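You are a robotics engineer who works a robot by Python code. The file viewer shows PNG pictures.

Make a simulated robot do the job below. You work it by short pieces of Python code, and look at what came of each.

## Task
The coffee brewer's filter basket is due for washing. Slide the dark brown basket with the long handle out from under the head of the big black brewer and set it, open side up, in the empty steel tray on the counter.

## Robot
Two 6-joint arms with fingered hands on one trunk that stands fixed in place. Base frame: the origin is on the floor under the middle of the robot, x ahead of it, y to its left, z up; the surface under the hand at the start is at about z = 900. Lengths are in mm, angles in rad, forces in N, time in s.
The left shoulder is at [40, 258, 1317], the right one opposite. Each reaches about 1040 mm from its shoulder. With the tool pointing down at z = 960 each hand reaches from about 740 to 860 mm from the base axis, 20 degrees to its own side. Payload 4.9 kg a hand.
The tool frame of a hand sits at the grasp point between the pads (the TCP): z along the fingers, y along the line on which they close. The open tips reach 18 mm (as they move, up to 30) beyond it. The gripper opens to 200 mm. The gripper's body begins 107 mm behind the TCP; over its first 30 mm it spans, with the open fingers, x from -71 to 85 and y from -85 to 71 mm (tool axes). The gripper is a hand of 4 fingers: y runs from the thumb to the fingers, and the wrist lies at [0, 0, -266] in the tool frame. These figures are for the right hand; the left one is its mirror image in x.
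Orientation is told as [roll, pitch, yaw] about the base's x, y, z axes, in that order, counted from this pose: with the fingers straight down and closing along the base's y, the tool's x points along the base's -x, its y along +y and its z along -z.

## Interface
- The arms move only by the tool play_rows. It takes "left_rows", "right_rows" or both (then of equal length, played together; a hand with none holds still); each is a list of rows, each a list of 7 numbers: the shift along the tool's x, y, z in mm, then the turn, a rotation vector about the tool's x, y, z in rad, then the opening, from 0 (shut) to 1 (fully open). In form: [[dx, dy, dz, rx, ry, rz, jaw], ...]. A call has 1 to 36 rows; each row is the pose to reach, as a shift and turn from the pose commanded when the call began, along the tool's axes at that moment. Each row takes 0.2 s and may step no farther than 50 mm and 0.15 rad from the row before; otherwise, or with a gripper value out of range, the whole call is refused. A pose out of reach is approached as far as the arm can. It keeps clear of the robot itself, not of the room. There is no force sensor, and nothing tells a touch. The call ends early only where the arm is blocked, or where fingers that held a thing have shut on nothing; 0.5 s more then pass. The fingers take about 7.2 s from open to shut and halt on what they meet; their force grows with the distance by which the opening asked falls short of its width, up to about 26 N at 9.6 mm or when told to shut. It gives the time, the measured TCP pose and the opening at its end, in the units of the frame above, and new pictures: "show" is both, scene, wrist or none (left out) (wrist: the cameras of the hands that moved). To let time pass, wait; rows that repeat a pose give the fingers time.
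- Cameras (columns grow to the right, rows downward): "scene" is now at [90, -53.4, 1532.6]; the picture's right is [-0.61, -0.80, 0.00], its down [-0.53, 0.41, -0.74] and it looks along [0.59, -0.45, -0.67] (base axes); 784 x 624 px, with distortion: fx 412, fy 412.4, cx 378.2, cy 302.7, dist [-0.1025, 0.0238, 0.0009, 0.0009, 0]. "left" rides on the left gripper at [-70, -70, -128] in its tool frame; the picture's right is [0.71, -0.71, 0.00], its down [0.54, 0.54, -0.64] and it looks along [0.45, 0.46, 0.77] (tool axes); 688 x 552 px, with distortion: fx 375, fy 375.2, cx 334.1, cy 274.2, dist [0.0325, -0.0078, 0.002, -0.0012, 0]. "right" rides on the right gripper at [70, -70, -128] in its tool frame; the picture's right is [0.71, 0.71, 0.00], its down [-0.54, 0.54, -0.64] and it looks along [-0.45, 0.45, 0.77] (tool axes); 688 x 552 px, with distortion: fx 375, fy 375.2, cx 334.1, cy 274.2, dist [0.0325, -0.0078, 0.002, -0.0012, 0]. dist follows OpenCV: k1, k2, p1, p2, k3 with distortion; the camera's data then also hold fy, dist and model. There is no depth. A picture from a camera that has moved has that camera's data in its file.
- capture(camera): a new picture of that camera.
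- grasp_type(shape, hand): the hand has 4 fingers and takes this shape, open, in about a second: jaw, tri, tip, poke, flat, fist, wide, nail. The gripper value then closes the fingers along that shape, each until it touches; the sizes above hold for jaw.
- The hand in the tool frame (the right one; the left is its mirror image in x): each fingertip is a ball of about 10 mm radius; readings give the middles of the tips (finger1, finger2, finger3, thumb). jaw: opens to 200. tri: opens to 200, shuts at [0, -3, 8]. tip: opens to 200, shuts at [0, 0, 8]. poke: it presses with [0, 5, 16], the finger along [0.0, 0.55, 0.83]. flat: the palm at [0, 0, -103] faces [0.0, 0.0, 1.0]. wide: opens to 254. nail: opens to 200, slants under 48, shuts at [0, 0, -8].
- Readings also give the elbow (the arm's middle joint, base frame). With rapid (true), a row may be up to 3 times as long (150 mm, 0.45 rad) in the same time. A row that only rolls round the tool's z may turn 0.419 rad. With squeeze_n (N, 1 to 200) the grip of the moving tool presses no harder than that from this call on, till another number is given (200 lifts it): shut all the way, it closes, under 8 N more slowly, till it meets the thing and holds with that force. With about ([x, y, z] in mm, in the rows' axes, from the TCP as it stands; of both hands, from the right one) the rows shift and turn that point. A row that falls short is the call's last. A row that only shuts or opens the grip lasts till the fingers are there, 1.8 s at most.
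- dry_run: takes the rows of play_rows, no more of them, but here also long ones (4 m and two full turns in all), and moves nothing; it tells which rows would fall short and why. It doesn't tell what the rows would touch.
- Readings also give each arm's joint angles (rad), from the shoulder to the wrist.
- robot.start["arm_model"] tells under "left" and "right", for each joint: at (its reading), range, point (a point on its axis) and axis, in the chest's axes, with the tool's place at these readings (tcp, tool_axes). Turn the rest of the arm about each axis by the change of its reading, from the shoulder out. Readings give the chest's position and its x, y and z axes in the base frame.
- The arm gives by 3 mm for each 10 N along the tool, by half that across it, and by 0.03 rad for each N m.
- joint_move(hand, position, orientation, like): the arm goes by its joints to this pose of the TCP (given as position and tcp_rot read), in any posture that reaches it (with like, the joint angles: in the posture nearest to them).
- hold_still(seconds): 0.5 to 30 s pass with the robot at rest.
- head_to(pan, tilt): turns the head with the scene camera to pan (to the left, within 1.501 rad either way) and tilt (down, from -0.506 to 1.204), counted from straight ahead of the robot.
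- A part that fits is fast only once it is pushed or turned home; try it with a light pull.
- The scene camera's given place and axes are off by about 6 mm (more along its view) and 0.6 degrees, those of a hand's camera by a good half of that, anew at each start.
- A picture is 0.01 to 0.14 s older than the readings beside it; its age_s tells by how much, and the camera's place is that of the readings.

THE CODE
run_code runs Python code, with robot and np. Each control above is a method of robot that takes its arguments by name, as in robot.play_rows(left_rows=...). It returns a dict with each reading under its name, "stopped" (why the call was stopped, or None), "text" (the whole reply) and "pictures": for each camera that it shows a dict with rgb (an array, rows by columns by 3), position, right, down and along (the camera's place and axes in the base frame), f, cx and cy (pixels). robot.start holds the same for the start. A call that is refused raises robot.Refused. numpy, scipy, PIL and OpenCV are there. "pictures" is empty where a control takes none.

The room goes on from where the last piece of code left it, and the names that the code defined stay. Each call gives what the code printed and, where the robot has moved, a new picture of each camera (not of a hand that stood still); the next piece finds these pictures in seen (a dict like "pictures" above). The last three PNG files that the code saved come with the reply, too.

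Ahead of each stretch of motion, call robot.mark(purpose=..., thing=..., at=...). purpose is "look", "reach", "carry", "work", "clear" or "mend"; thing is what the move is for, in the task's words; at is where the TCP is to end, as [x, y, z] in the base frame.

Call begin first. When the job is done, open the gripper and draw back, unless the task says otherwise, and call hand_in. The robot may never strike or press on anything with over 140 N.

Request:
begin()

```text
The code runs in /workdir/runs/start0.
clock: 0.0
left_position: [736.4, 51.8, 1322.1]
left_tcp_rot: [0.001, -0.002, -0.369]
left_width: 199.7
left_shape: jaw
left_fingertips: [[-109.6, 0.1, 7.8], [-0.1, 110.1, 7.7], [110.4, -0.1, 8.2], [-0.1, -111.1, 8.7]]
left_joint angles: [1.833, -0.272, 0.0, 0.208, 1.255, -2.735, 2.679]
left_elbow: [378.6, 159.8, 1442.2]
right_position: [351.9, -400.2, 1242.6]
right_tcp_rot: [0.0, -0.001, -0.367]
right_width: 199.8
right_shape: jaw
right_fingertips: [[109.2, 0.6, 7.8], [0.1, 108.1, 7.8], [-108.4, -0.1, 7.5], [0.4, -110.1, 7.7]]
right_joint angles: [0.429, 1.876, 0.0, 2.25, -1.808, 2.138, 1.85]
right_elbow: [25.2, -612.9, 1434.0]
chest position: [-0.4, 0.2, 1316.1]
chest axes: [[1.0, 0.0, 0.0], [0.0, 1.0, 0.0], [0.0, 0.0, 1.0]]
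head pan, tilt: [-0.651, 0.731]
at 0 s; pictures: scene, right, left
```

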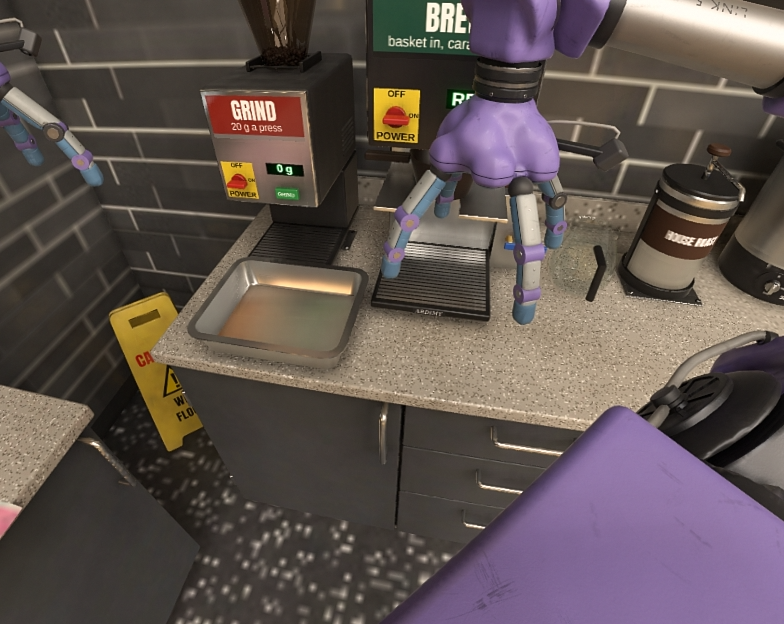

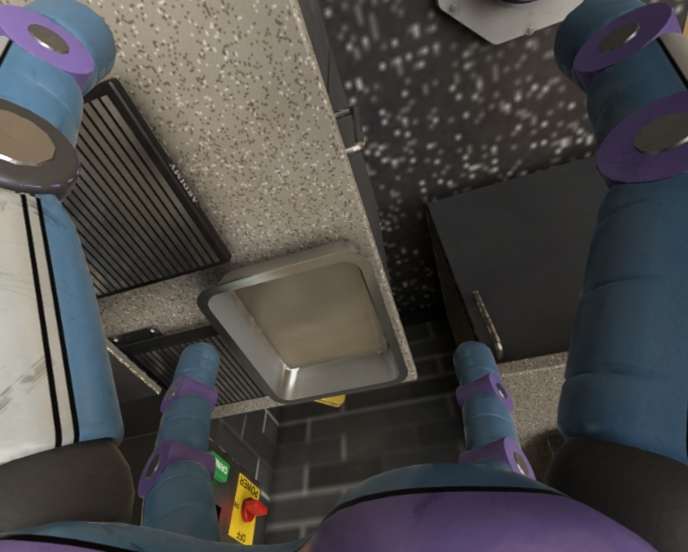

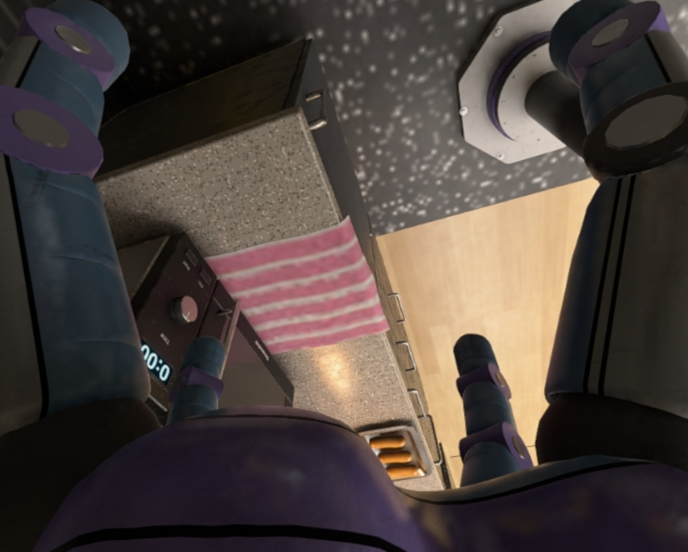

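```python
import cv2, json
from PIL import Image
from scipy.spatial.transform import Rotation as Rot
S=robot.start
print(S.keys())
for k,v in S['pictures'].items():
    print(k,{a:b for a,b in v.items() if a!='rgb'})
print(json.dumps(S['arm_model'],default=lambda x:np.asarray(x).tolist()))
def crop(p,box,s=3,name='c.png'):
    im=Image.fromarray(np.asarray(p['rgb']).astype(np.uint8)).crop(box)
    im=im.resize((im.width*s,im.height*s),Image.LANCZOS); im.save(name)
crop(S['pictures']['scene'],(340,0,660,340),3,'c.png')
```

```text
dict_keys(['stopped', 'text', 'clock', 'left_position', 'left_tcp_rot', 'left_width', 'left_shape', 'left_fingertips', 'left_joint angles', 'left_elbow', 'right_position', 'right_tcp_rot', 'right_width', 'right_shape', 'right_fingertips', 'right_joint angles', 'right_elbow', 'chest position', 'chest axes', 'head pan, tilt', 'pictures', 'arm_model'])
scene {'position': array([  90. ,  -53.4, 1532.6]), 'right': array([-0.6064, -0.7951,  0.    ]), 'down': array([-0.5311,  0.405 , -0.7443]), 'along': array([ 0.5918, -0.4513, -0.6679]), 'f': 412.0, 'cx': 378.2, 'cy': 302.7, 'fy': 412.4, 'dist': array([-0.1025,  0.0238,  0.0009,  0.0009,  0.    ]), 'model': 'radial', 'age_s': 0.024}
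right {'position': array([ 260.2, -440.7, 1371.7]), 'right': array([-4.065e-01,  9.137e-01,  9.000e-04]), 'down': array([0.6998, 0.3107, 0.6432]), 'along': array([ 0.5874,  0.262 , -0.7657]), 'f': 375.0, 'cx': 334.1, 'cy': 274.2, 'fy': 375.2, 'dist': array([ 0.0325, -0.0078,  0.002 , -0.0012,  0.    ]), 'model': 'radial', 'age_s': 0.036}
left {'position': array([ 773.7,  -38.4, 1450.8]), 'right': array([-0.9145, -0.4044, -0.0034]), 'down': array([-0.3121,  0.7005,  0.6419]), 'along': array([-0.2572,  0.588 , -0.7668]), 'f': 375.0, 'cx': 334.1, 'cy': 274.2, 'fy': 375.2, 'dist': array([ 0.0325, -0.0078,  0.002 , -0.0012,  0.    ]), 'model': 'radial', 'age_s': 0.02}
{"left": {"at": [1.8326, -0.27245, 0.0, 0.207, 1.25559, -2.73511, 2.67891], "range": [[-1.15192, 2.96706], [-0.40143, 2.56563], [0.0, 0.0], [0.03491, 2.51327], [-2.86234, 2.86234], [-2.86234, 2.86234], [-3.00197, 3.00197]], "point": [[40.0, 181.6, 0.0], [40.0, 258.1, 0.0], [144.1, 228.0, 27.9], [378.7, 157.7, 124.7], [502.4, 122.4, 151.8], [734.3, 51.1, 271.5], [734.5, 51.1, 216.5]], "axis": [[0.0, -1.0, 0.0], [-0.2589, 0.0, 0.9659], [0.0, 0.0, 0.0], [-0.2599, -0.9631, -0.0697], [-0.8572, 0.2633, -0.4426], [-0.8645, -0.0813, 0.496], [-0.0048, -0.0005, 1.0]], "slides": [false, false, false, false, false, false, false], "tcp": [735.5, 51.2, 5.8], "tool_axes": [[-0.9327, 0.3606, -0.0043], [0.3606, 0.9327, 0.0022], [0.0048, 0.0005, -1.0]]}, "right": {"at": [0.42935, 1.8764, 0.0, 2.24955, -1.80886, 2.13733, 1.85092], "range": [[-1.15192, 2.96706], [-0.40143, 2.56563], [0.0, 0.0], [0.03491, 2.51327], [-2.86234, 2.86234], [-2.86234, 2.86234], [-3.00197, 3.00197]], "point": [[40.0, -181.7, 0.0], [40.0, -258.1, 0.0], [26.0, -364.9, 30.6], [23.1, -614.0, 115.7], [138.7, -562.1, 150.6], [351.4, -400.1, 191.8], [351.4, -400.1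, 136.8]], "axis": [[0.0, -1.0, 0.0], [-0.9092, 0.0, -0.4163], [0.0, 0.0, 0.0], [-0.397, 0.3009, 0.8671], [0.7863, 0.5987, 0.1523], [0.076, 0.8627, -0.5], [-0.0002, 0.0002, -1.0]], "slides": [false, false, false, false, false, false, false], "tcp": [351.3, -400.1, -73.9], "tool_axes": [[-0.933, 0.3599, 0.0003], [0.3599, 0.933, 0.0001], [-0.0002, 0.0002, -1.0]]}}
at 0 s; pictures: c.png
```

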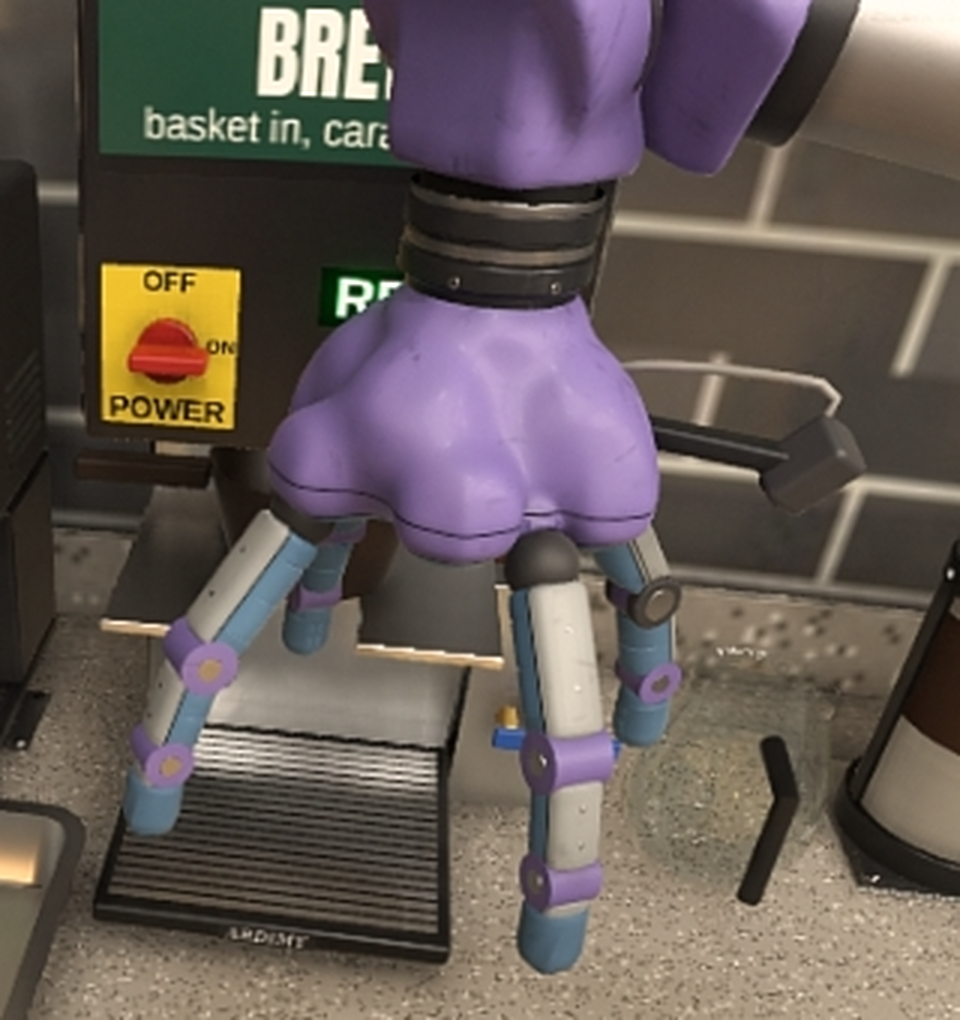

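```python
def crop(p,box,s=3,name='c.png',gamma=1.0,grid=0):
    a=np.asarray(p['rgb']).astype(np.float32)/255
    a=(a**gamma*255).astype(np.uint8)
    im=Image.fromarray(a).crop(box)
    im=im.resize((im.width*s,im.height*s),Image.BICUBIC)
    if grid:
        from PIL import ImageDraw
        d=ImageDraw.Draw(im)
        for u in range((box[0]//grid+1)*grid,box[2],grid):
            X=(u-box[0]+.5)*s; d.line([(X,0),(X,8)],fill=(0,255,255)); d.text((X+2,8),str(u),fill=(0,255,255))
        for v in range((box[1]//grid+1)*grid,box[3],grid):
            Y=(v-box[1]+.5)*s; d.line([(0,Y),(8,Y)],fill=(0,255,255)); d.text((10,Y-5),str(v),fill=(0,255,255))
    im.save(name)
def KD(p):
    return np.array([[p['f'],0,p['cx']],[0,p.get('fy',p['f']),p['cy']],[0,0,1.]]),np.asarray(p['dist'],float)
def CR(p):
    M=np.array([p['right'],p['down'],p['along']]).T
    U,_,Vt=np.linalg.svd(M); return U@Vt
def ray(p,u,v):
    K,D=KD(p)
    x=cv2.undistortPointsIter(np.array([[[u,v]]],float),K,D,None,None,(3,100,1e-9))[0,0]
    d=CR(p)@np.array([x[0],x[1],1]); return np.array(p['position'],float),d/np.linalg.norm(d)
def onz(p,u,v,z):
    o,d=ray(p,u,v); return o+d*(z-o[2])/d[2]
def proj(p,X):
    K,D=KD(p); X=np.atleast_2d(X).astype(float)
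    Xc=(X-p['position'])@CR(p)
    return cv2.projectPoints(Xc,np.zeros(3),np.zeros(3),K,D)[0][:,0]
def tri(*obs):
    A=np.zeros((3,3));b=np.zeros(3);rs=[]
    for p,u,v in obs:
        o,d=ray(p,u,v);M=np.eye(3)-np.outer(d,d);A+=M;b+=M@o;rs.append((o,M))
    X=np.linalg.solve(A,b)
    return X,[float(np.linalg.norm(M@(X-o))) for o,M in rs]
np.set_printoptions(precision=3,suppress=True)
s0=S['pictures']['scene'];r0=S['pictures']['right']
crop(s0,(350,125,540,265),6,'a.png',0.55,10)
crop(s0,(150,220,510,400),3,'b.png',0.8,20)
crop(r0,(60,60,440,430),3,'c.png',0.8,20)
```

```text
at 0 s; pictures: a.png, b.png, c.png
```

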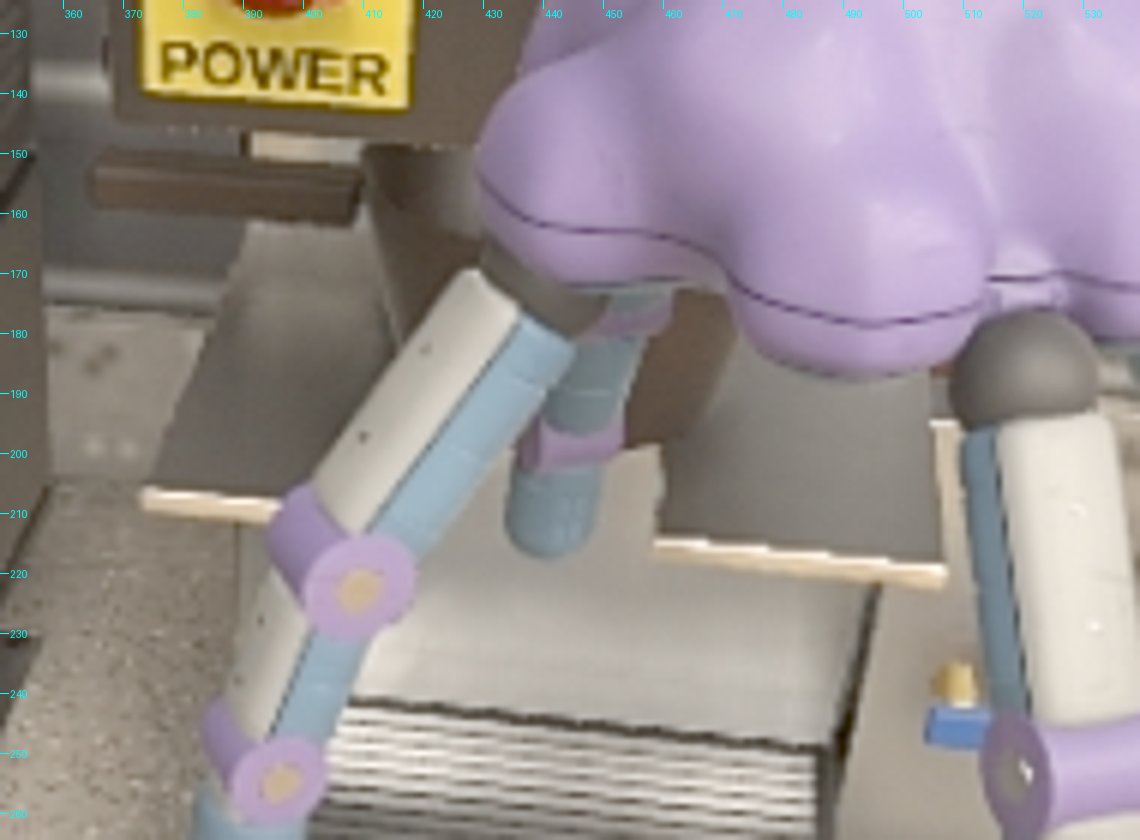

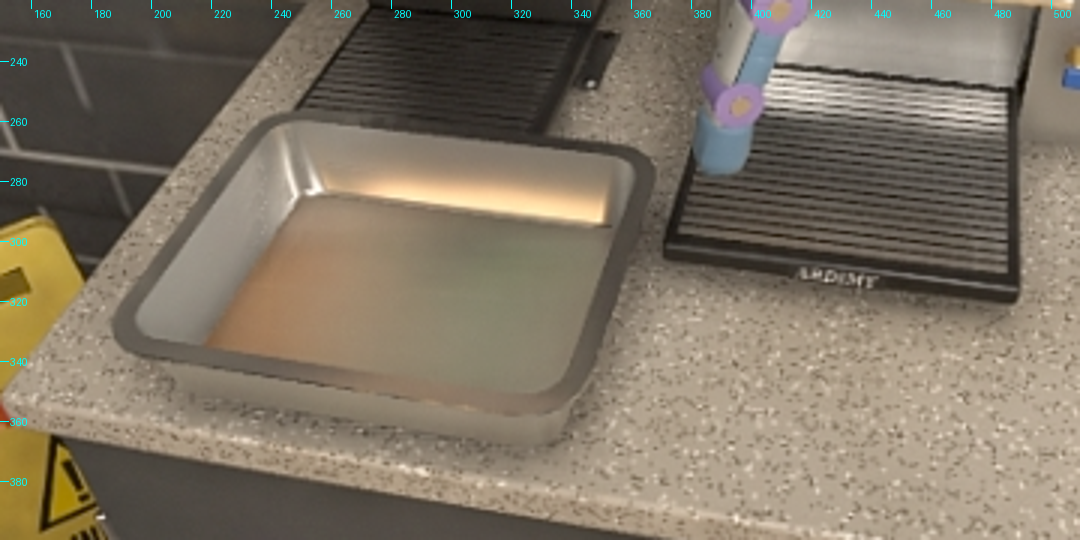

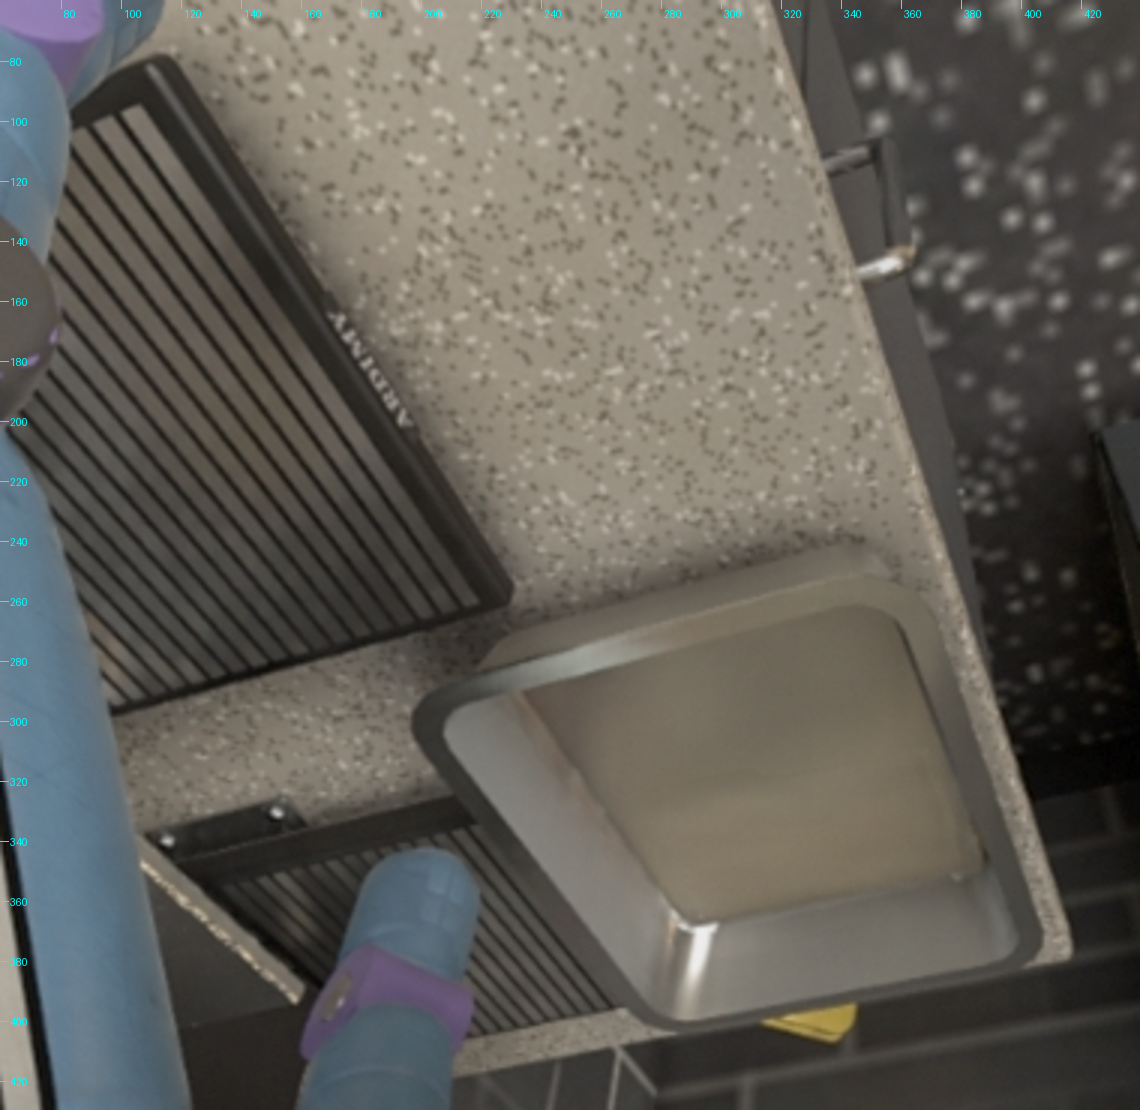

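```python
print('counter corner',tri((s0,152,352),(r0,416,378)))
print('drip FL',tri((s0,372,301),(r0,228,260)))
print('drip FR',tri((s0,489,315),(r0,110,80)))
print('screw',tri((s0,346.5,247),(r0,152,330.5)))
print('tray floor back left',tri((s0,252,284),(r0,290,367)))
for n,uv in dict(c0=(152,352),c1=(380,392),c2=(560,420)).items(): print(n,onz(s0,*uv,900))
for n,uv in dict(c0=(416,378),c1=(315,62),c2=(298,0)).items(): print(n,onz(r0,*uv,900))
for z in (940,950,960):
    print(z,[onz(s0,*uv,z)[:2] for uv in [(243,257),(368,270),(338,362),(184,334)]])
    print(z,[onz(r0,*uv,z)[:2] for uv in [(275,405),(190,294),(365,246),(411,380)]])
```

```text
counter corner (array([802.643, -12.317, 910.468]), [0.30157728190747735, 0.3015772819073507])
drip FL (array([ 625.693, -444.722,  943.072]), [0.6546361747076034, 0.6546361747075805])
drip FR (array([ 441.056, -609.25 ,  946.396]), [1.2696241223316436, 1.2696241223315996])
screw (array([ 847.262, -527.558,  927.85 ]), [0.32087491229434456, 0.3208749122942758])
tray floor back left (array([ 862.114, -268.495,  921.399]), [2.025217723420858, 2.025217723420744])
c0 [815.101 -11.618 900.   ]
c1 [ 451.144 -332.986  900.   ]
c2 [ 205.859 -548.895  900.   ]
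c0 [814.479  -2.803 900.   ]
c1 [ 349.95  -423.305  900.   ]
c2 [ 306.149 -459.432  900.   ]
940 [array([ 955.4  , -289.091]), array([ 721.694, -504.808]), array([ 529.233, -294.26 ]), array([778.967, -82.608])]
940 [array([ 970.095, -260.563]), array([ 719.4  , -482.344]), array([ 526.054, -274.176]), array([777.16 , -45.328])]
950 [array([ 940.796, -285.114]), array([ 711.034, -497.19 ]), array([ 521.821, -290.195]), array([767.341, -82.115])]
950 [array([ 953.651, -264.736]), array([ 708.763, -481.38 ]), array([ 519.896, -278.034]), array([765.185, -54.487])]
960 [array([ 926.193, -281.136]), array([ 700.374, -489.573]), array([ 514.409, -286.131]), array([755.715, -81.623])]
960 [array([ 937.207, -268.909]), array([ 698.126, -480.415]), array([ 513.737, -281.891]), array([753.21 , -63.645])]
at 0 s; pictures: none, as the robot has not moved
```

```python
th=np.radians(41.7)
eA=np.array([-np.cos(th),-np.sin(th),0]); eB=np.array([np.sin(th),-np.cos(th),0]); eZ=np.array([0,0,1.])
O=np.array([803,-12,0.]); MC=np.array([eA,eB,eZ]).T
print(np.linalg.det(MC))
def toC(X): return (np.asarray(X,float)-O)@MC
def frC(c): return O+np.asarray(c,float)@MC.T
def onC(p,u,v,ax,val):
    o,d=ray(p,u,v); o=toC(o); d=d@MC; return o+d*(val-o[ax])/d[ax]
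print('cam',toC(s0['position']),'R tcp',toC(S['right_position']),'L tcp',toC(S['left_position']))
print('Rsh',toC([40,-258,1317]),'Lsh',toC([40,258,1317]))
print(toC([625.693, -444.722,  943.072]),toC([ 441.056, -609.25 ,  946.396]))
for z in range(1080,1220,20):
    print(z,[toC(onz(s0,*uv,z))[:2].round() for uv in [(373.5,206),(507,219),(459,214),(391,160),(504.5,195),(459,199)]])
for z in range(1180,1300,20):
    print(z,[toC(onz(s0,*uv,z))[:2].round() for uv in [(368.5,144),(428,148),(365,153),(409,156),(410,149),(506,185)]])
print([toC(onz(s0,*uv,965))[:2].round() for uv in [(243,257),(368,270),(338,362),(184,334)]])
print([toC(onz(r0,*uv,965))[:2].round() for uv in [(275,405),(190,294),(365,246),(411,380)]])
```

```text
1.0000000000000002
cam [ 559.894 -443.398 1532.6  ] R tcp [ 595.051  -10.24  1242.6  ] L tcp [   7.284  -91.94  1322.1  ]
Rsh [ 733.332 -323.898 1317.   ] Lsh [ 390.073 -709.163 1317.   ]
[420.244 205.137 943.072] [667.55  205.154 946.396]
1080 [array([392., 369.]), array([686., 371.]), array([582., 371.]), array([387., 632.]), array([685., 485.]), array([579., 441.])]
1100 [array([399., 333.]), array([680., 335.]), array([581., 335.]), array([395., 584.]), array([680., 444.]), array([578., 402.])]
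1120 [array([407., 297.]), array([675., 299.]), array([580., 299.]), array([402., 537.]), array([674., 403.]), array([578., 363.])]
1140 [array([414., 261.]), array([669., 263.]), array([579., 263.]), array([410., 489.]), array([669., 362.]), array([577., 323.])]
1160 [array([421., 225.]), array([664., 227.]), array([578., 227.]), array([418., 442.]), array([663., 321.]), array([576., 284.])]
1180 [array([429., 189.]), array([658., 191.]), array([577., 191.]), array([425., 394.]), array([658., 280.]), array([575., 245.])]
1200 [array([436., 153.]), array([653., 155.]), array([576., 155.]), array([433., 347.]), array([652., 239.]), array([574., 206.])]
1180 [array([359., 476.]), array([496., 479.]), array([362., 422.]), array([460., 424.]), array([457., 464.]), array([662., 323.])]
1200 [array([370., 424.]), array([500., 426.]), array([374., 373.]), array([466., 374.]), array([463., 413.]), array([657., 280.])]
1220 [array([382., 372.]), array([503., 374.]), array([385., 324.]), array([471., 325.]), array([468., 361.]), array([651., 236.])]
1240 [array([393., 320.]), array([507., 322.]), array([396., 275.]), array([477., 276.]), array([474., 310.]), array([645., 193.])]
1260 [array([404., 268.]), array([510., 270.]), array([407., 225.]), array([483., 227.]), array([480., 258.]), array([639., 149.])]
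1280 [array([416., 215.]), array([514., 217.]), array([418., 176.]), array([488., 178.]), array([486., 207.]), array([633., 106.])]
[array([ 91., 277.]), array([396., 282.]), array([399.,   9.]), array([86., 16.])]
[array([ 78., 277.]), array([394., 276.]), array([399.,   8.]), array([79.,  5.])]
at 0 s; pictures: none, as the robot has not moved
```

```python
crop(s0,(180,30,380,270),5,'a.png',0.6,10)
crop(r0,(90,300,300,552),4,'b.png',0.6,10)
X,e=tri((s0,237,181),(r0,256,508)); print('grinder knob',toC(X),e)
X,e=tri((s0,287,194),(r0,219,466)); print('grinder btn',toC(X),e)
for a in (280,290,300):
    print(a,[onC(s0,*uv,0,a).round() for uv in [(308,93),(315,207),(352,55),(357,153),(346,226)]])
AM=S['arm_model']['right']; CH=np.array(S['chest position'])
q_at=np.array(AM['at']); PT=np.array(AM['point'],float); AX=np.array(AM['axis'],float); RNG=np.array(AM['range'])
print(np.array(AM['tool_axes']))
def fk(q):
    R=np.eye(3); t=np.zeros(3); pts=[]
    for i in range(7):
        pts.append(R@PT[i]+t+CH)
        if i==2: continue
        Ri=Rot.from_rotvec(AX[i]/np.linalg.norm(AX[i])*(q[i]-q_at[i])).as_matrix()
        t=t+R@(PT[i]-Ri@PT[i]); R=R@Ri
    return R@np.array(AM['tcp'])+t+CH, R@np.array(AM['tool_axes']).T, np.array(pts)
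R0=np.diag([-1.,1,-1])
def rpy2R(r): return Rot.from_euler('xyz',r).as_matrix()@R0
def R2rpy(R): return Rot.from_matrix(R@R0.T).as_euler('xyz')
print(fk(q_at)[:2],rpy2R(S['right_tcp_rot']))
from scipy.optimize import least_squares
IDX=[0,1,3,4,5,6]
def ik(P,R,q0):
    def f(x):
        q=np.zeros(7);q[IDX]=x;p,r,_=fk(q)
        return np.r_[p-P,300*Rot.from_matrix(r@R.T).as_rotvec()]
    s=least_squares(f,np.clip(np.array(q0)[IDX],RNG[IDX,0]+1e-4,RNG[IDX,1]-1e-4),bounds=(RNG[IDX,0],RNG[IDX,1]))
    q=np.zeros(7);q[IDX]=s.x;return q,np.linalg.norm(s.fun)
```

```text
grinder knob [ 132.699  258.327 1167.589] [3.7884872922834805, 3.7884872922837376]
grinder btn [ 233.4    268.445 1145.016] [0.6695894203172147, 0.6695894203173421]
280 [array([ 280.,  321., 1329.]), array([ 280.,  296., 1105.]), array([ 280.,  659., 1334.]), array([ 280.,  680., 1073.]), array([280., 524., 922.])]
290 [array([ 290.,  294., 1336.]), array([ 290.,  270., 1121.]), array([ 290.,  620., 1341.]), array([ 290.,  639., 1090.]), array([290., 490., 944.])]
300 [array([ 300.,  267., 1343.]), array([ 300.,  244., 1136.]), array([ 300.,  580., 1348.]), array([ 300.,  599., 1106.]), array([300., 455., 966.])]
[[-0.933  0.36   0.   ]
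 [ 0.36   0.933  0.   ]
 [-0.     0.    -1.   ]]
(array([ 350.9, -399.9, 1242.2]), array([[-0.933,  0.36 , -0.   ],
       [ 0.36 ,  0.933,  0.   ],
       [ 0.   ,  0.   , -1.   ]])) [[-0.933  0.359  0.001]
 [ 0.359  0.933 -0.   ]
 [-0.001 -0.    -1.   ]]
at 0 s; pictures: a.png, b.png
```

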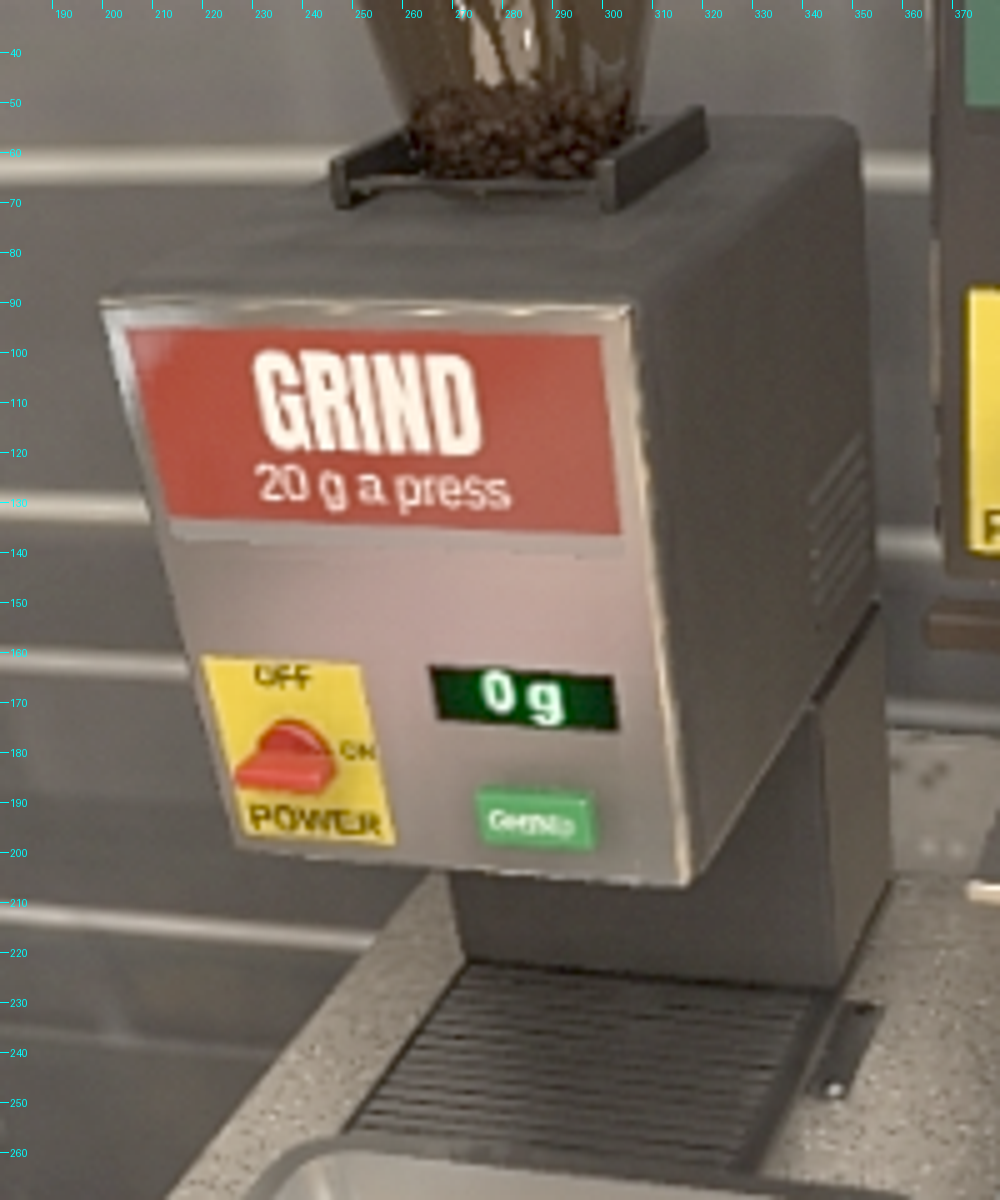

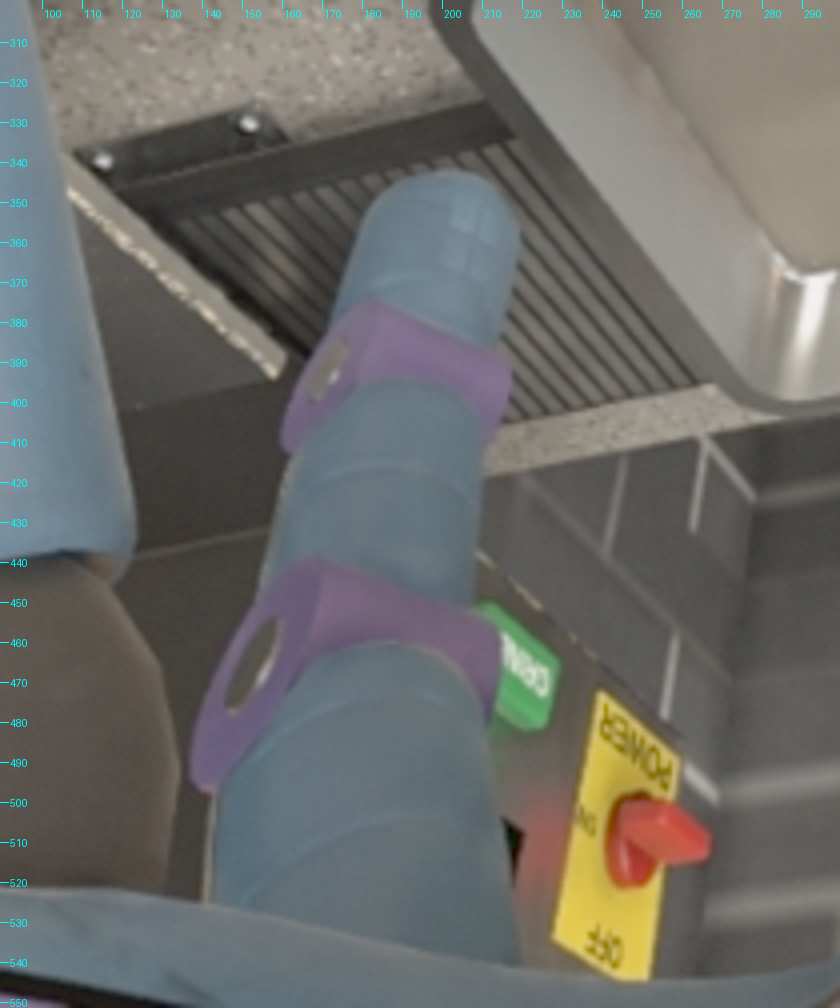

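```python
X,e=tri((s0,373.5,207.5),(r0,160,391)); print('shelf FL',toC(X),e)
def toolR(zc,cc):
    z=np.array(zc,float);z/=np.linalg.norm(z);c=np.array(cc,float);c-=z*(c@z);c/=np.linalg.norm(c);s=np.cross(z,c)
    return MC@np.array([(c+s)/2**.5,(s-c)/2**.5,z]).T
def dirC(yaw,down):
    y,d=np.radians([yaw,down]); return np.array([np.sin(y)*np.cos(d),np.cos(y)*np.cos(d),-np.sin(d)])
cmd=dict(P=np.array(S['right_position'],float),R=rpy2R(S['right_tcp_rot']),j=1.0)
def rows_of(poses):
    return [list(map(float,np.r_[cmd['R'].T@(P-cmd['P']),Rot.from_matrix(cmd['R'].T@R).as_rotvec(),j])) for P,R,j in poses]
def line(P1,R1,j1,n,start=None,ease=True):
    P0,Ra,j0=start if start else (cmd['P'],cmd['R'],cmd['j'])
    rv=Rot.from_matrix(Ra.T@R1).as_rotvec(); out=[]
    for i in range(1,n+1):
        t=i/n; s=(1-np.cos(np.pi*t))/2 if ease else t
        out.append((P0+(P1-P0)*s,Ra@Rot.from_rotvec(rv*s).as_matrix(),j0+(j1-j0)*t))
    return out
def play(poses,**kw):
    r=robot.play_rows(right_rows=rows_of(poses),**kw)
    cmd.update(P=poses[-1][0],R=poses[-1][1],j=poses[-1][2])
    Rm=rpy2R(r['right_tcp_rot'])
    print('stopped',r['stopped'],'| tcpC',toC(r['right_position']).round(1),'cmdC',toC(cmd['P']).round(1),'rot err',(Rot.from_matrix(Rm@cmd['R'].T).as_rotvec()@MC).round(3),'w',r['right_width'])
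    print('tips',r['right_fingertips'],'q',r['right_joint angles'])
    return r
def chk(poses,q):
    for P,R,j in poses:
        q,e=ik(P,R,q); pts=fk(q)[2]
        print(toC(P).round(),q.round(2),round(e,1),'elb',toC(pts[3]).round(),'wr',toC(pts[5]).round())
    return q
R1=toolR(dirC(12,40),[0,0,-1]); P1=frC([385,95,1275])
path=line(P1,R1,0.8,16)
q1=chk(path,S['right_joint angles'])
print(robot.dry_run(right_rows=rows_of(path))['text'])
```

```text
shelf FL [ 420.136  231.928 1152.16 ] [0.7966010359943193, 0.7966010359940368]
[ 593.   -9. 1243.] [ 0.42  1.91  0.    2.25 -1.77  2.09  1.88] 0.0 elb [ 983.  -75. 1443.] wr [ 594.  -12. 1509.]
[ 587.   -6. 1244.] [ 0.4   1.96  0.    2.25 -1.71  1.99  1.95] 0.0 elb [ 982.  -84. 1461.] wr [ 592.  -15. 1509.]
[ 577.   -1. 1245.] [ 0.37  2.05  0.    2.26 -1.63  1.86  2.06] 0.0 elb [ 978.  -98. 1488.] wr [ 587.  -21. 1510.]
[ 564.    5. 1247.] [ 0.34  2.16  0.    2.27 -1.53  1.69  2.2 ] 0.0 elb [ 968. -119. 1524.] wr [ 580.  -29. 1510.]
[ 548.   13. 1250.] [ 0.3   2.3   0.    2.28 -1.43  1.5   2.37] 0.0 elb [ 950. -145. 1564.] wr [ 569.  -39. 1510.]
[ 530.   22. 1253.] [ 0.25  2.47  0.    2.29 -1.32  1.3   2.55] 0.0 elb [ 919. -178. 1607.] wr [ 554.  -51. 1507.]
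[ 511.   32. 1256.] [ 0.22  2.57  0.    2.3  -1.3   1.16  2.76] 7.9 elb [ 897. -197. 1629.] wr [ 544.  -60. 1501.]
[ 490.   42. 1259.] [ 0.21  2.57  0.    2.32 -1.39  1.09  2.99] 26.2 elb [ 894. -195. 1629.] wr [ 543.  -64. 1492.]
[ 470.   53. 1262.] [ 0.19  2.57  0.    2.25 -1.37  1.1   3.  ] 57.5 elb [ 890. -191. 1630.] wr [ 539.  -44. 1507.]
[ 450.   63. 1265.] [ 0.17  2.57  0.    2.18 -1.34  1.11  3.  ] 95.3 elb [ 883. -185. 1630.] wr [ 536.  -23. 1520.]
[ 432.   72. 1268.] [ 0.14  2.57  0.    2.11 -1.32  1.12  3.  ] 131.6 elb [ 876. -179. 1631.] wr [ 532.   -3. 1532.]
[ 416.   80. 1270.] [ 0.11  2.57  0.    2.05 -1.29  1.13  3.  ] 163.8 elb [ 870. -173. 1631.] wr [ 530.   16. 1541.]
[ 403.   86. 1272.] [ 0.08  2.57  0.    2.   -1.27  1.13  3.  ] 190.5 elb [ 863. -168. 1631.] wr [ 528.   32. 1547.]
[ 393.   91. 1274.] [ 0.06  2.57  0.    1.96 -1.25  1.13  3.  ] 210.3 elb [ 858. -163. 1630.] wr [ 526.   44. 1551.]
[ 387.   94. 1275.] [ 0.05  2.57  0.    1.94 -1.24  1.13  3.  ] 222.6 elb [ 855. -160. 1630.] wr [ 525.   51. 1554.]
[ 385.   95. 1275.] [ 0.04  2.57  0.    1.93 -1.24  1.13  3.  ] 226.7 elb [ 854. -159. 1630.] wr [ 525.   54. 1555.]
right hand would fall short: row 7, 8, 9, 10, 11, 12, 13, 14, 15, 16 (row 7: joint 2 at its end (1 is at the shoulder); short by 10.0 mm and 0.07 rad; no clear posture reaches the last pose from here; it does with the tool turned by [0.175, -0.297, 0.401] rad about the base axes)
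right fingertips at the last pose, as now bent (base frame): [[624.0, -263.0, 1211.0], [673.0, -349.0, 1329.0], [539.0, -426.0, 1329.0], [489.0, -339.0, 1211.0]]
at 0 s; pictures: scene
```

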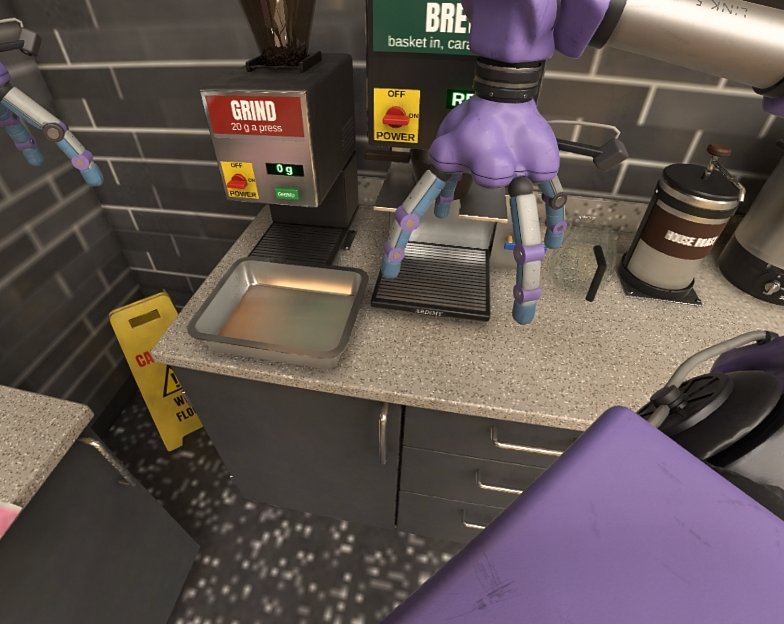

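```python
rng=np.random.default_rng(0)
def allik(P,R,n=40):
    sols=[]
    for i in range(n):
        q,e=ik(P,R,rng.uniform(RNG[:,0],RNG[:,1]))
        if e<0.5 and not any(np.abs(q-s).max()<0.05 for s in sols): sols.append(q)
    return sols
def showik(name,Pc,R):
    print(name)
    for q in allik(frC(Pc),R,25):
        pts=fk(q)[2]; print('   ',q.round(2),'elb',toC(pts[3]).round(),'wr',toC(pts[5]).round())
showik('look',[350,130,1300],toolR(dirC(20,28),[0,0,1]))
showik('grasp',[408,335,1217],toolR(dirC(30,25),[0,0,1]))
showik('grasp hor',[408,335,1217],toolR(dirC(15,0),[0,0,1]))
showik('out',[408,110,1225],toolR(dirC(20,25),[0,0,1]))
showik('tray',[170,150,975],toolR(dirC(0,25),[0,0,1]))
showik('tray2',[200,90,975],toolR(dirC(-40,25),[0,0,1]))
showik('front grasp',[520,150,1217],toolR(dirC(0,55),[0,0,1]))
showik('front grasp camR',[520,150,1217],toolR(dirC(0,55),[1,0,0]))
showik('tray3',[290,90,975],toolR(dirC(-50,55),[0,0,1]))
```

```text
look
grasp
    [ 0.87  0.08  0.    1.39  1.41  2.08 -0.63] elb [ 526.  -98. 1101.] wr [ 288.  126. 1329.]
grasp hor
    [ 0.54  0.1   0.    1.65  1.55  1.42 -0.29] elb [ 596. -150. 1014.] wr [ 339.   78. 1217.]
    [ 0.54  0.1   0.    1.65 -0.78 -1.42 -2.62] elb [ 596. -151. 1014.] wr [ 339.   78. 1217.]
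out
tray
tray2
    [ 0.07 -0.3   0.    1.91 -0.11 -0.97  2.66] elb [ 617. -369.  963.] wr [ 355.  -94. 1087.]
    [ 0.07 -0.3   0.    1.91  2.51  0.97 -1.  ] elb [ 617. -369.  963.] wr [ 355.  -94. 1087.]
front grasp
    [-0.02  2.48  0.    2.21 -1.81  1.16  0.56] elb [ 856. -128. 1611.] wr [ 520.   -2. 1435.]
front grasp camR
    [-0.02  2.49  0.    2.21  1.96 -1.16 -0.38] elb [ 855. -128. 1611.] wr [ 520.   -2. 1435.]
    [-0.02  2.48  0.    2.21 -1.81  1.16  2.13] elb [ 856. -128. 1611.] wr [ 520.   -2. 1435.]
tray3
    [ 0.26  0.08  0.    2.    2.56  2.02 -1.45] elb [ 659. -218.  965.] wr [ 407.   -8. 1193.]
at 0 s; pictures: none, as the robot has not moved
```

```python
def handpts(P,R,rt=110):
    # centres and radii of a rough hand
    L=[]
    for u in ([1,0],[0,1],[-1,0],[0,-1]):
        for r,z,rad in [(rt,8,11),((rt+57)/2+12,-55,14),(57,-120,14)]:
            L.append([u[0]*r,u[1]*r,z,rad])
    L+=[[0,0,-140,55],[70,-70,-135,25],[0,0,-200,40],[0,0,-266,65]]
    L=np.array(L,float); return P+L[:,:3]@R.T,L[:,3]
qs=np.array(S['right_joint angles'])
for Pc,yw,dn in [([400,125,1235],-10,12),([420,100,1235],-15,10),([395,150,1235],-2,15)]:
    R=toolR(dirC(yw,dn),[0,0,1]); showik(str((Pc,yw,dn)),Pc,R)
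    qt,e=ik(frC(Pc),R,[0.3,-0.2,0,2.1,1.5,1.6,-0.3]); print(qt,e)
    for t in np.linspace(0,1,11):
        p,r,pts=fk(qs+(qt-qs)*t); c,rad=handpts(p,r); cc=toC(c)
        print('  ',toC(p).round(),'z',(r[:,2]@MC).round(2),'maxb',(cc[:,1]+rad).max().round(),'elb',toC(pts[3]).round(),'wr',toC(pts[5]).round())
```

```text
([400, 125, 1235], -10, 12)
[ 0.217 -0.401  0.     2.381  1.887  1.354 -1.054] 4.7064050009447325
   [ 596.  -12. 1242.] z [ 0. -0. -1.] maxb 97.0 elb [ 983.  -70. 1432.] wr [ 595.  -11. 1508.]
   [ 551. -127. 1238.] z [-0.13 -0.48 -0.87] maxb 65.0 elb [ 967.  -34. 1356.] wr [ 586.    0. 1469.]
   [ 540. -221. 1294.] z [-0.13 -0.85 -0.52] maxb 70.0 elb [ 941.  -15. 1277.] wr [ 573.    4. 1431.]
   [ 563. -263. 1383.] z [ 0.02 -1.   -0.05] maxb 67.0 elb [ 905.  -12. 1199.] wr [ 557.    2. 1396.]
   [ 608. -242. 1468.] z [ 0.26 -0.88  0.39] maxb 58.0 elb [ 861.  -27. 1127.] wr [ 540.   -7. 1364.]
   [ 656. -163. 1518.] z [ 0.5  -0.53  0.68] maxb 44.0 elb [ 812.  -58. 1064.] wr [ 522.  -21. 1337.]
   [ 681.  -52. 1513.] z [ 0.67 -0.05  0.74] maxb 54.0 elb [ 759. -103. 1015.] wr [ 504.  -39. 1315.]
   [ 668.   56. 1457.] z [0.68 0.44 0.59] maxb 168.0 elb [ 705. -160.  981.] wr [ 487.  -60. 1300.]
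   [ 609.  131. 1370.] z [0.52 0.8  0.3 ] maxb 213.0 elb [ 652. -225.  964.] wr [ 472.  -83. 1291.]
   [ 513.  155. 1285.] z [ 0.21  0.98 -0.01] maxb 190.0 elb [ 602. -294.  967.] wr [ 459. -105. 1288.]
   [ 402.  129. 1235.] z [-0.18  0.96 -0.21] maxb 178.0 elb [ 557. -363.  988.] wr [ 448. -127. 1291.]
([420, 100, 1235], -15, 10)
[ 0.102 -0.401  0.     2.513  2.055  1.302 -1.137] 6.639043641708515
   [ 596.  -12. 1242.] z [ 0. -0. -1.] maxb 97.0 elb [ 983.  -70. 1432.] wr [ 595.  -11. 1508.]
   [ 553. -135. 1235.] z [-0.12 -0.5  -0.86] maxb 61.0 elb [ 967.  -34. 1355.] wr [ 584.   -4. 1464.]
   [ 546. -235. 1292.] z [-0.09 -0.87 -0.49] maxb 61.0 elb [ 941.  -15. 1276.] wr [ 570.   -4. 1422.]
   [ 573. -277. 1384.] z [ 0.07 -1.   -0.  ] maxb 53.0 elb [ 908.  -15. 1196.] wr [ 556.  -12. 1385.]
   [ 621. -250. 1471.] z [ 0.3  -0.84  0.45] maxb 39.0 elb [ 868.  -33. 1123.] wr [ 541.  -26. 1352.]
   [ 667. -164. 1518.] z [ 0.52 -0.45  0.72] maxb 21.0 elb [ 823.  -68. 1058.] wr [ 528.  -44. 1326.]
   [ 688.  -50. 1508.] z [0.65 0.06 0.76] maxb 58.0 elb [ 775. -117. 1007.] wr [ 516.  -65. 1306.]
   [ 670.   55. 1445.] z [0.62 0.54 0.58] maxb 162.0 elb [ 725. -178.  971.] wr [ 506.  -87. 1292.]
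   [ 610.  121. 1356.] z [0.42 0.87 0.27] maxb 193.0 elb [ 676. -246.  954.] wr [ 499. -109. 1284.]
   [ 520.  135. 1276.] z [ 0.1   1.   -0.02] maxb 163.0 elb [ 630. -318.  956.] wr [ 494. -129. 1281.]
   [ 422.  105. 1235.] z [-0.26  0.95 -0.18] maxb 158.0 elb [ 586. -388.  978.] wr [ 492. -147. 1281.]
([395, 150, 1235], -2, 15)
    [ 0.34 -0.38  0.    2.24  1.67  1.48 -0.96] elb [ 532. -332. 1000.] wr [ 404. -107. 1304.]
[ 0.336 -0.382  0.     2.241  1.665  1.476 -0.959] 4.562689236204493e-13
   [ 596.  -12. 1242.] z [ 0. -0. -1.] maxb 97.0 elb [ 983.  -70. 1432.] wr [ 595.  -11. 1508.]
   [ 551. -117. 1242.] z [-0.14 -0.46 -0.88] maxb 69.0 elb [ 968.  -35. 1356.] wr [ 588.    4. 1475.]
   [ 536. -205. 1295.] z [-0.15 -0.82 -0.55] maxb 79.0 elb [ 940.  -14. 1279.] wr [ 577.   13. 1441.]
   [ 555. -247. 1379.] z [-0.02 -0.99 -0.11] maxb 82.0 elb [ 903.   -9. 1204.] wr [ 561.   17. 1408.]
   [ 598. -232. 1461.] z [ 0.21 -0.92  0.32] maxb 79.0 elb [ 856.  -20. 1134.] wr [ 541.   13. 1377.]
   [ 646. -163. 1513.] z [ 0.48 -0.63  0.61] maxb 69.0 elb [ 803.  -47. 1074.] wr [ 519.    4. 1350.]
   [ 677.  -59. 1515.] z [ 0.68 -0.18  0.71] maxb 54.0 elb [ 746.  -87. 1027.] wr [ 495.  -11. 1327.]
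   [ 670.   49. 1467.] z [0.75 0.3  0.59] maxb 165.0 elb [ 688. -138.  994.] wr [ 470.  -31. 1311.]
   [ 616.  133. 1385.] z [0.64 0.7  0.31] maxb 227.0 elb [ 631. -198.  978.] wr [ 446.  -54. 1301.]
   [ 519.  168. 1297.] z [ 0.36  0.93 -0.01] maxb 216.0 elb [ 579. -264.  980.] wr [ 424.  -80. 1299.]
   [ 395.  150. 1235.] z [-0.03  0.97 -0.26] maxb 192.0 elb [ 532. -332. 1000.] wr [ 404. -107. 1304.]
at 0 s; pictures: none, as the robot has not moved
```

```python
BOX=dict(head=([415,175,1270],[672,650,1650]),shelf=([418,228,1146],[670,600,1158]),grinder=([90,255,1115],[295,640,1340]),hopper=([100,310,1340],[285,500,1600]),counter=([0,0,0],[1500,700,912]),tray=([80,5,900],[400,282,965]))
def boxd(c,lo,hi):
    d=np.maximum(np.maximum(np.array(lo)-c,c-np.array(hi)),0); return np.linalg.norm(d,axis=-1)
lc,lr=handpts(np.array(S['left_position']),rpy2R(S['left_tcp_rot'])@np.diag([-1,1,1]))
def simj(qa,qb,n=11,rt=110):
    pa=fk(qa)[0];pb=fk(qb)[0]
    for t in np.linspace(0,1,n):
        p,r,pts=fk(qa+(qb-qa)*t); c,rad=handpts(p,r,rt); cc=toC(c)
        s=np.clip((p-pa)@(pb-pa)/((pb-pa)@(pb-pa)),0,1); dev=np.linalg.norm(p-pa-s*(pb-pa))
        cl={k:(boxd(cc,*v)-rad).min() for k,v in BOX.items()}; cl['left']=(np.linalg.norm(c[:,None]-lc[None],axis=2)-rad[:,None]-lr[None]).min()
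        k=min(cl,key=cl.get)
        print('  ',toC(p).round(),'z',(r[:,2]@MC).round(2),'dev',round(dev),k,round(cl[k]),'elb',toC(pts[3]).round(),'wr',toC(pts[5]).round())
for Pc,yw,dn in [([395,150,1225],-5,8),([380,120,1225],-18,8),([380,80,1225],-35,10)]:
    R=toolR(dirC(yw,dn),[-1,0,0] if 0 else np.cross([0,0,1],dirC(yw,0))); showik(str((Pc,yw,dn)),Pc,R)
    qt,e=ik(frC(Pc),R,[0.3,-0.2,0,2.1,-0.7,-1.5,1.5]); print(qt,e)
    simj(qs,qt)
```

```text
([395, 150, 1225], -5, 8)
    [ 0.21 -0.37  0.    2.27 -0.68 -1.22  1.42] elb [ 565. -357.  983.] wr [ 418. -112. 1262.]
    [ 0.21 -0.37  0.    2.27  1.78  1.23 -2.4 ] elb [ 565. -357.  983.] wr [ 418. -112. 1262.]
[ 0.209 -0.375  0.     2.274 -0.684 -1.225  1.421] 1.7785922817102766e-11
   [ 596.  -12. 1242.] z [ 0. -0. -1.] dev 0 head 85 elb [ 983.  -70. 1432.] wr [ 595.  -11. 1508.]
   [ 497.  -25. 1222.] z [-0.34 -0.11 -0.94] dev 73 head 106 elb [ 967.  -34. 1356.] wr [ 587.    4. 1470.]
   [ 403.  -55. 1241.] z [-0.64 -0.26 -0.72] dev 155 head 97 elb [ 941.  -15. 1278.] wr [ 574.   13. 1432.]
   [ 331.  -84. 1297.] z [-0.85 -0.37 -0.37] dev 231 head 95 elb [ 906.  -12. 1202.] wr [ 558.   15. 1395.]
   [ 294.  -90. 1376.] z [-0.92 -0.38  0.06] dev 290 head 100 elb [ 864.  -26. 1130.] wr [ 540.   10. 1360.]
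   [ 291.  -62. 1451.] z [-0.86 -0.23  0.46] dev 320 head 111 elb [ 816.  -57. 1067.] wr [ 519.   -1. 1328.]
   [ 315.   -4. 1495.] z [-0.69  0.05  0.73] dev 317 head 86 elb [ 764. -101. 1017.] wr [ 498.  -17. 1302.]
   [ 351.   70. 1490.] z [-0.47  0.41  0.78] dev 278 head 2 elb [ 711. -156.  982.] wr [ 476.  -38. 1282.]
   [ 382.  134. 1433.] z [-0.27  0.74  0.62] dev 208 head -11 elb [ 659. -220.  964.] wr [ 455.  -62. 1268.]
   [ 398.  165. 1336.] z [-0.14  0.95  0.28] dev 112 head -6 elb [ 610. -288.  964.] wr [ 435.  -87. 1262.]
   [ 395.  150. 1225.] z [-0.09  0.99 -0.14] dev 0 head -11 elb [ 565. -357.  983.] wr [ 418. -112. 1262.]
([380, 120, 1225], -18, 8)
    [ 0.12 -0.37  0.    2.41  2.11  1.19 -2.61] elb [ 589. -376.  975.] wr [ 461. -130. 1262.]
    [ 0.12 -0.37  0.    2.41 -0.38 -1.19  1.19] elb [ 589. -376.  975.] wr [ 461. -130. 1262.]
[ 0.118 -0.371  0.     2.408 -0.38  -1.193  1.186] 5.933474150006525e-13
   [ 596.  -12. 1242.] z [ 0. -0. -1.] dev 0 head 85 elb [ 983.  -70. 1432.] wr [ 595.  -11. 1508.]
   [ 499.  -39. 1217.] z [-0.32 -0.15 -0.94] dev 76 head 110 elb [ 967.  -34. 1356.] wr [ 585.   -0. 1466.]
   [ 409.  -84. 1234.] z [-0.61 -0.33 -0.72] dev 159 head 106 elb [ 942.  -15. 1278.] wr [ 571.    4. 1425.]
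   [ 342. -124. 1292.] z [-0.81 -0.47 -0.36] dev 236 head 110 elb [ 909.  -14. 1200.] wr [ 556.    0. 1387.]
   [ 308. -136. 1373.] z [-0.88 -0.48  0.08] dev 294 head 119 elb [ 869.  -31. 1127.] wr [ 540.  -10. 1352.]
   [ 307. -109. 1450.] z [-0.82 -0.32  0.48] dev 321 left 120 elb [ 825.  -64. 1063.] wr [ 524.  -25. 1322.]
   [ 329.  -47. 1494.] z [-0.68 -0.01  0.74] dev 315 head 121 elb [ 777. -111. 1011.] wr [ 508.  -44. 1298.]
   [ 359.   32. 1488.] z [-0.51  0.36  0.78] dev 274 head 34 elb [ 728. -170.  975.] wr [ 494.  -65. 1281.]
   [ 382.  100. 1429.] z [-0.37  0.71  0.6 ] dev 203 head -11 elb [ 679. -237.  956.] wr [ 481.  -88. 1269.]
   [ 390.  134. 1333.] z [-0.3   0.92  0.26] dev 109 head -4 elb [ 632. -307.  956.] wr [ 470. -110. 1263.]
   [ 380.  120. 1225.] z [-0.31  0.94 -0.14] dev 0 head 2 elb [ 589. -376.  975.] wr [ 461. -130. 1262.]
([380, 80, 1225], -35, 10)
[ 0.077  0.049  0.     2.513  0.172 -1.447  1.376] 19.26117972242747
   [ 596.  -12. 1242.] z [ 0. -0. -1.] dev 0 head 85 elb [ 983.  -70. 1432.] wr [ 595.  -11. 1508.]
   [ 503.  -48. 1220.] z [-0.31 -0.16 -0.94] dev 73 head 115 elb [ 970.  -39. 1371.] wr [ 585.   -6. 1469.]
   [ 417. -101. 1239.] z [-0.59 -0.36 -0.72] dev 155 head 116 elb [ 953.  -20. 1307.] wr [ 574.   -6. 1432.]
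   [ 354. -145. 1300.] z [-0.78 -0.5  -0.37] dev 232 head 121 elb [ 930.  -14. 1241.] wr [ 563.  -11. 1397.]
   [ 323. -156. 1381.] z [-0.86 -0.5   0.06] dev 288 head 131 elb [ 903.  -20. 1178.] wr [ 552.  -22. 1366.]
   [ 319. -124. 1455.] z [-0.84 -0.33  0.44] dev 315 left 143 elb [ 874.  -39. 1118.] wr [ 542.  -35. 1339.]
   [ 334.  -57. 1493.] z [-0.75 -0.02  0.66] dev 306 head 126 elb [ 841.  -69. 1064.] wr [ 533.  -52. 1317.]
   [ 353.   22. 1479.] z [-0.65  0.34  0.68] dev 264 head 48 elb [ 807. -109. 1019.] wr [ 526.  -70. 1299.]
   [ 366.   84. 1415.] z [-0.58  0.65  0.49] dev 193 head -4 elb [ 772. -157.  983.] wr [ 520.  -88. 1285.]
   [ 369.  110. 1322.] z [-0.55  0.82  0.18] dev 101 head 9 elb [ 736. -212.  959.] wr [ 516. -106. 1275.]
   [ 366.   93. 1222.] z [-0.55  0.81 -0.17] dev 0 head 10 elb [ 700. -270.  947.] wr [ 514. -124. 1268.]
at 0 s; pictures: none, as the robot has not moved
```

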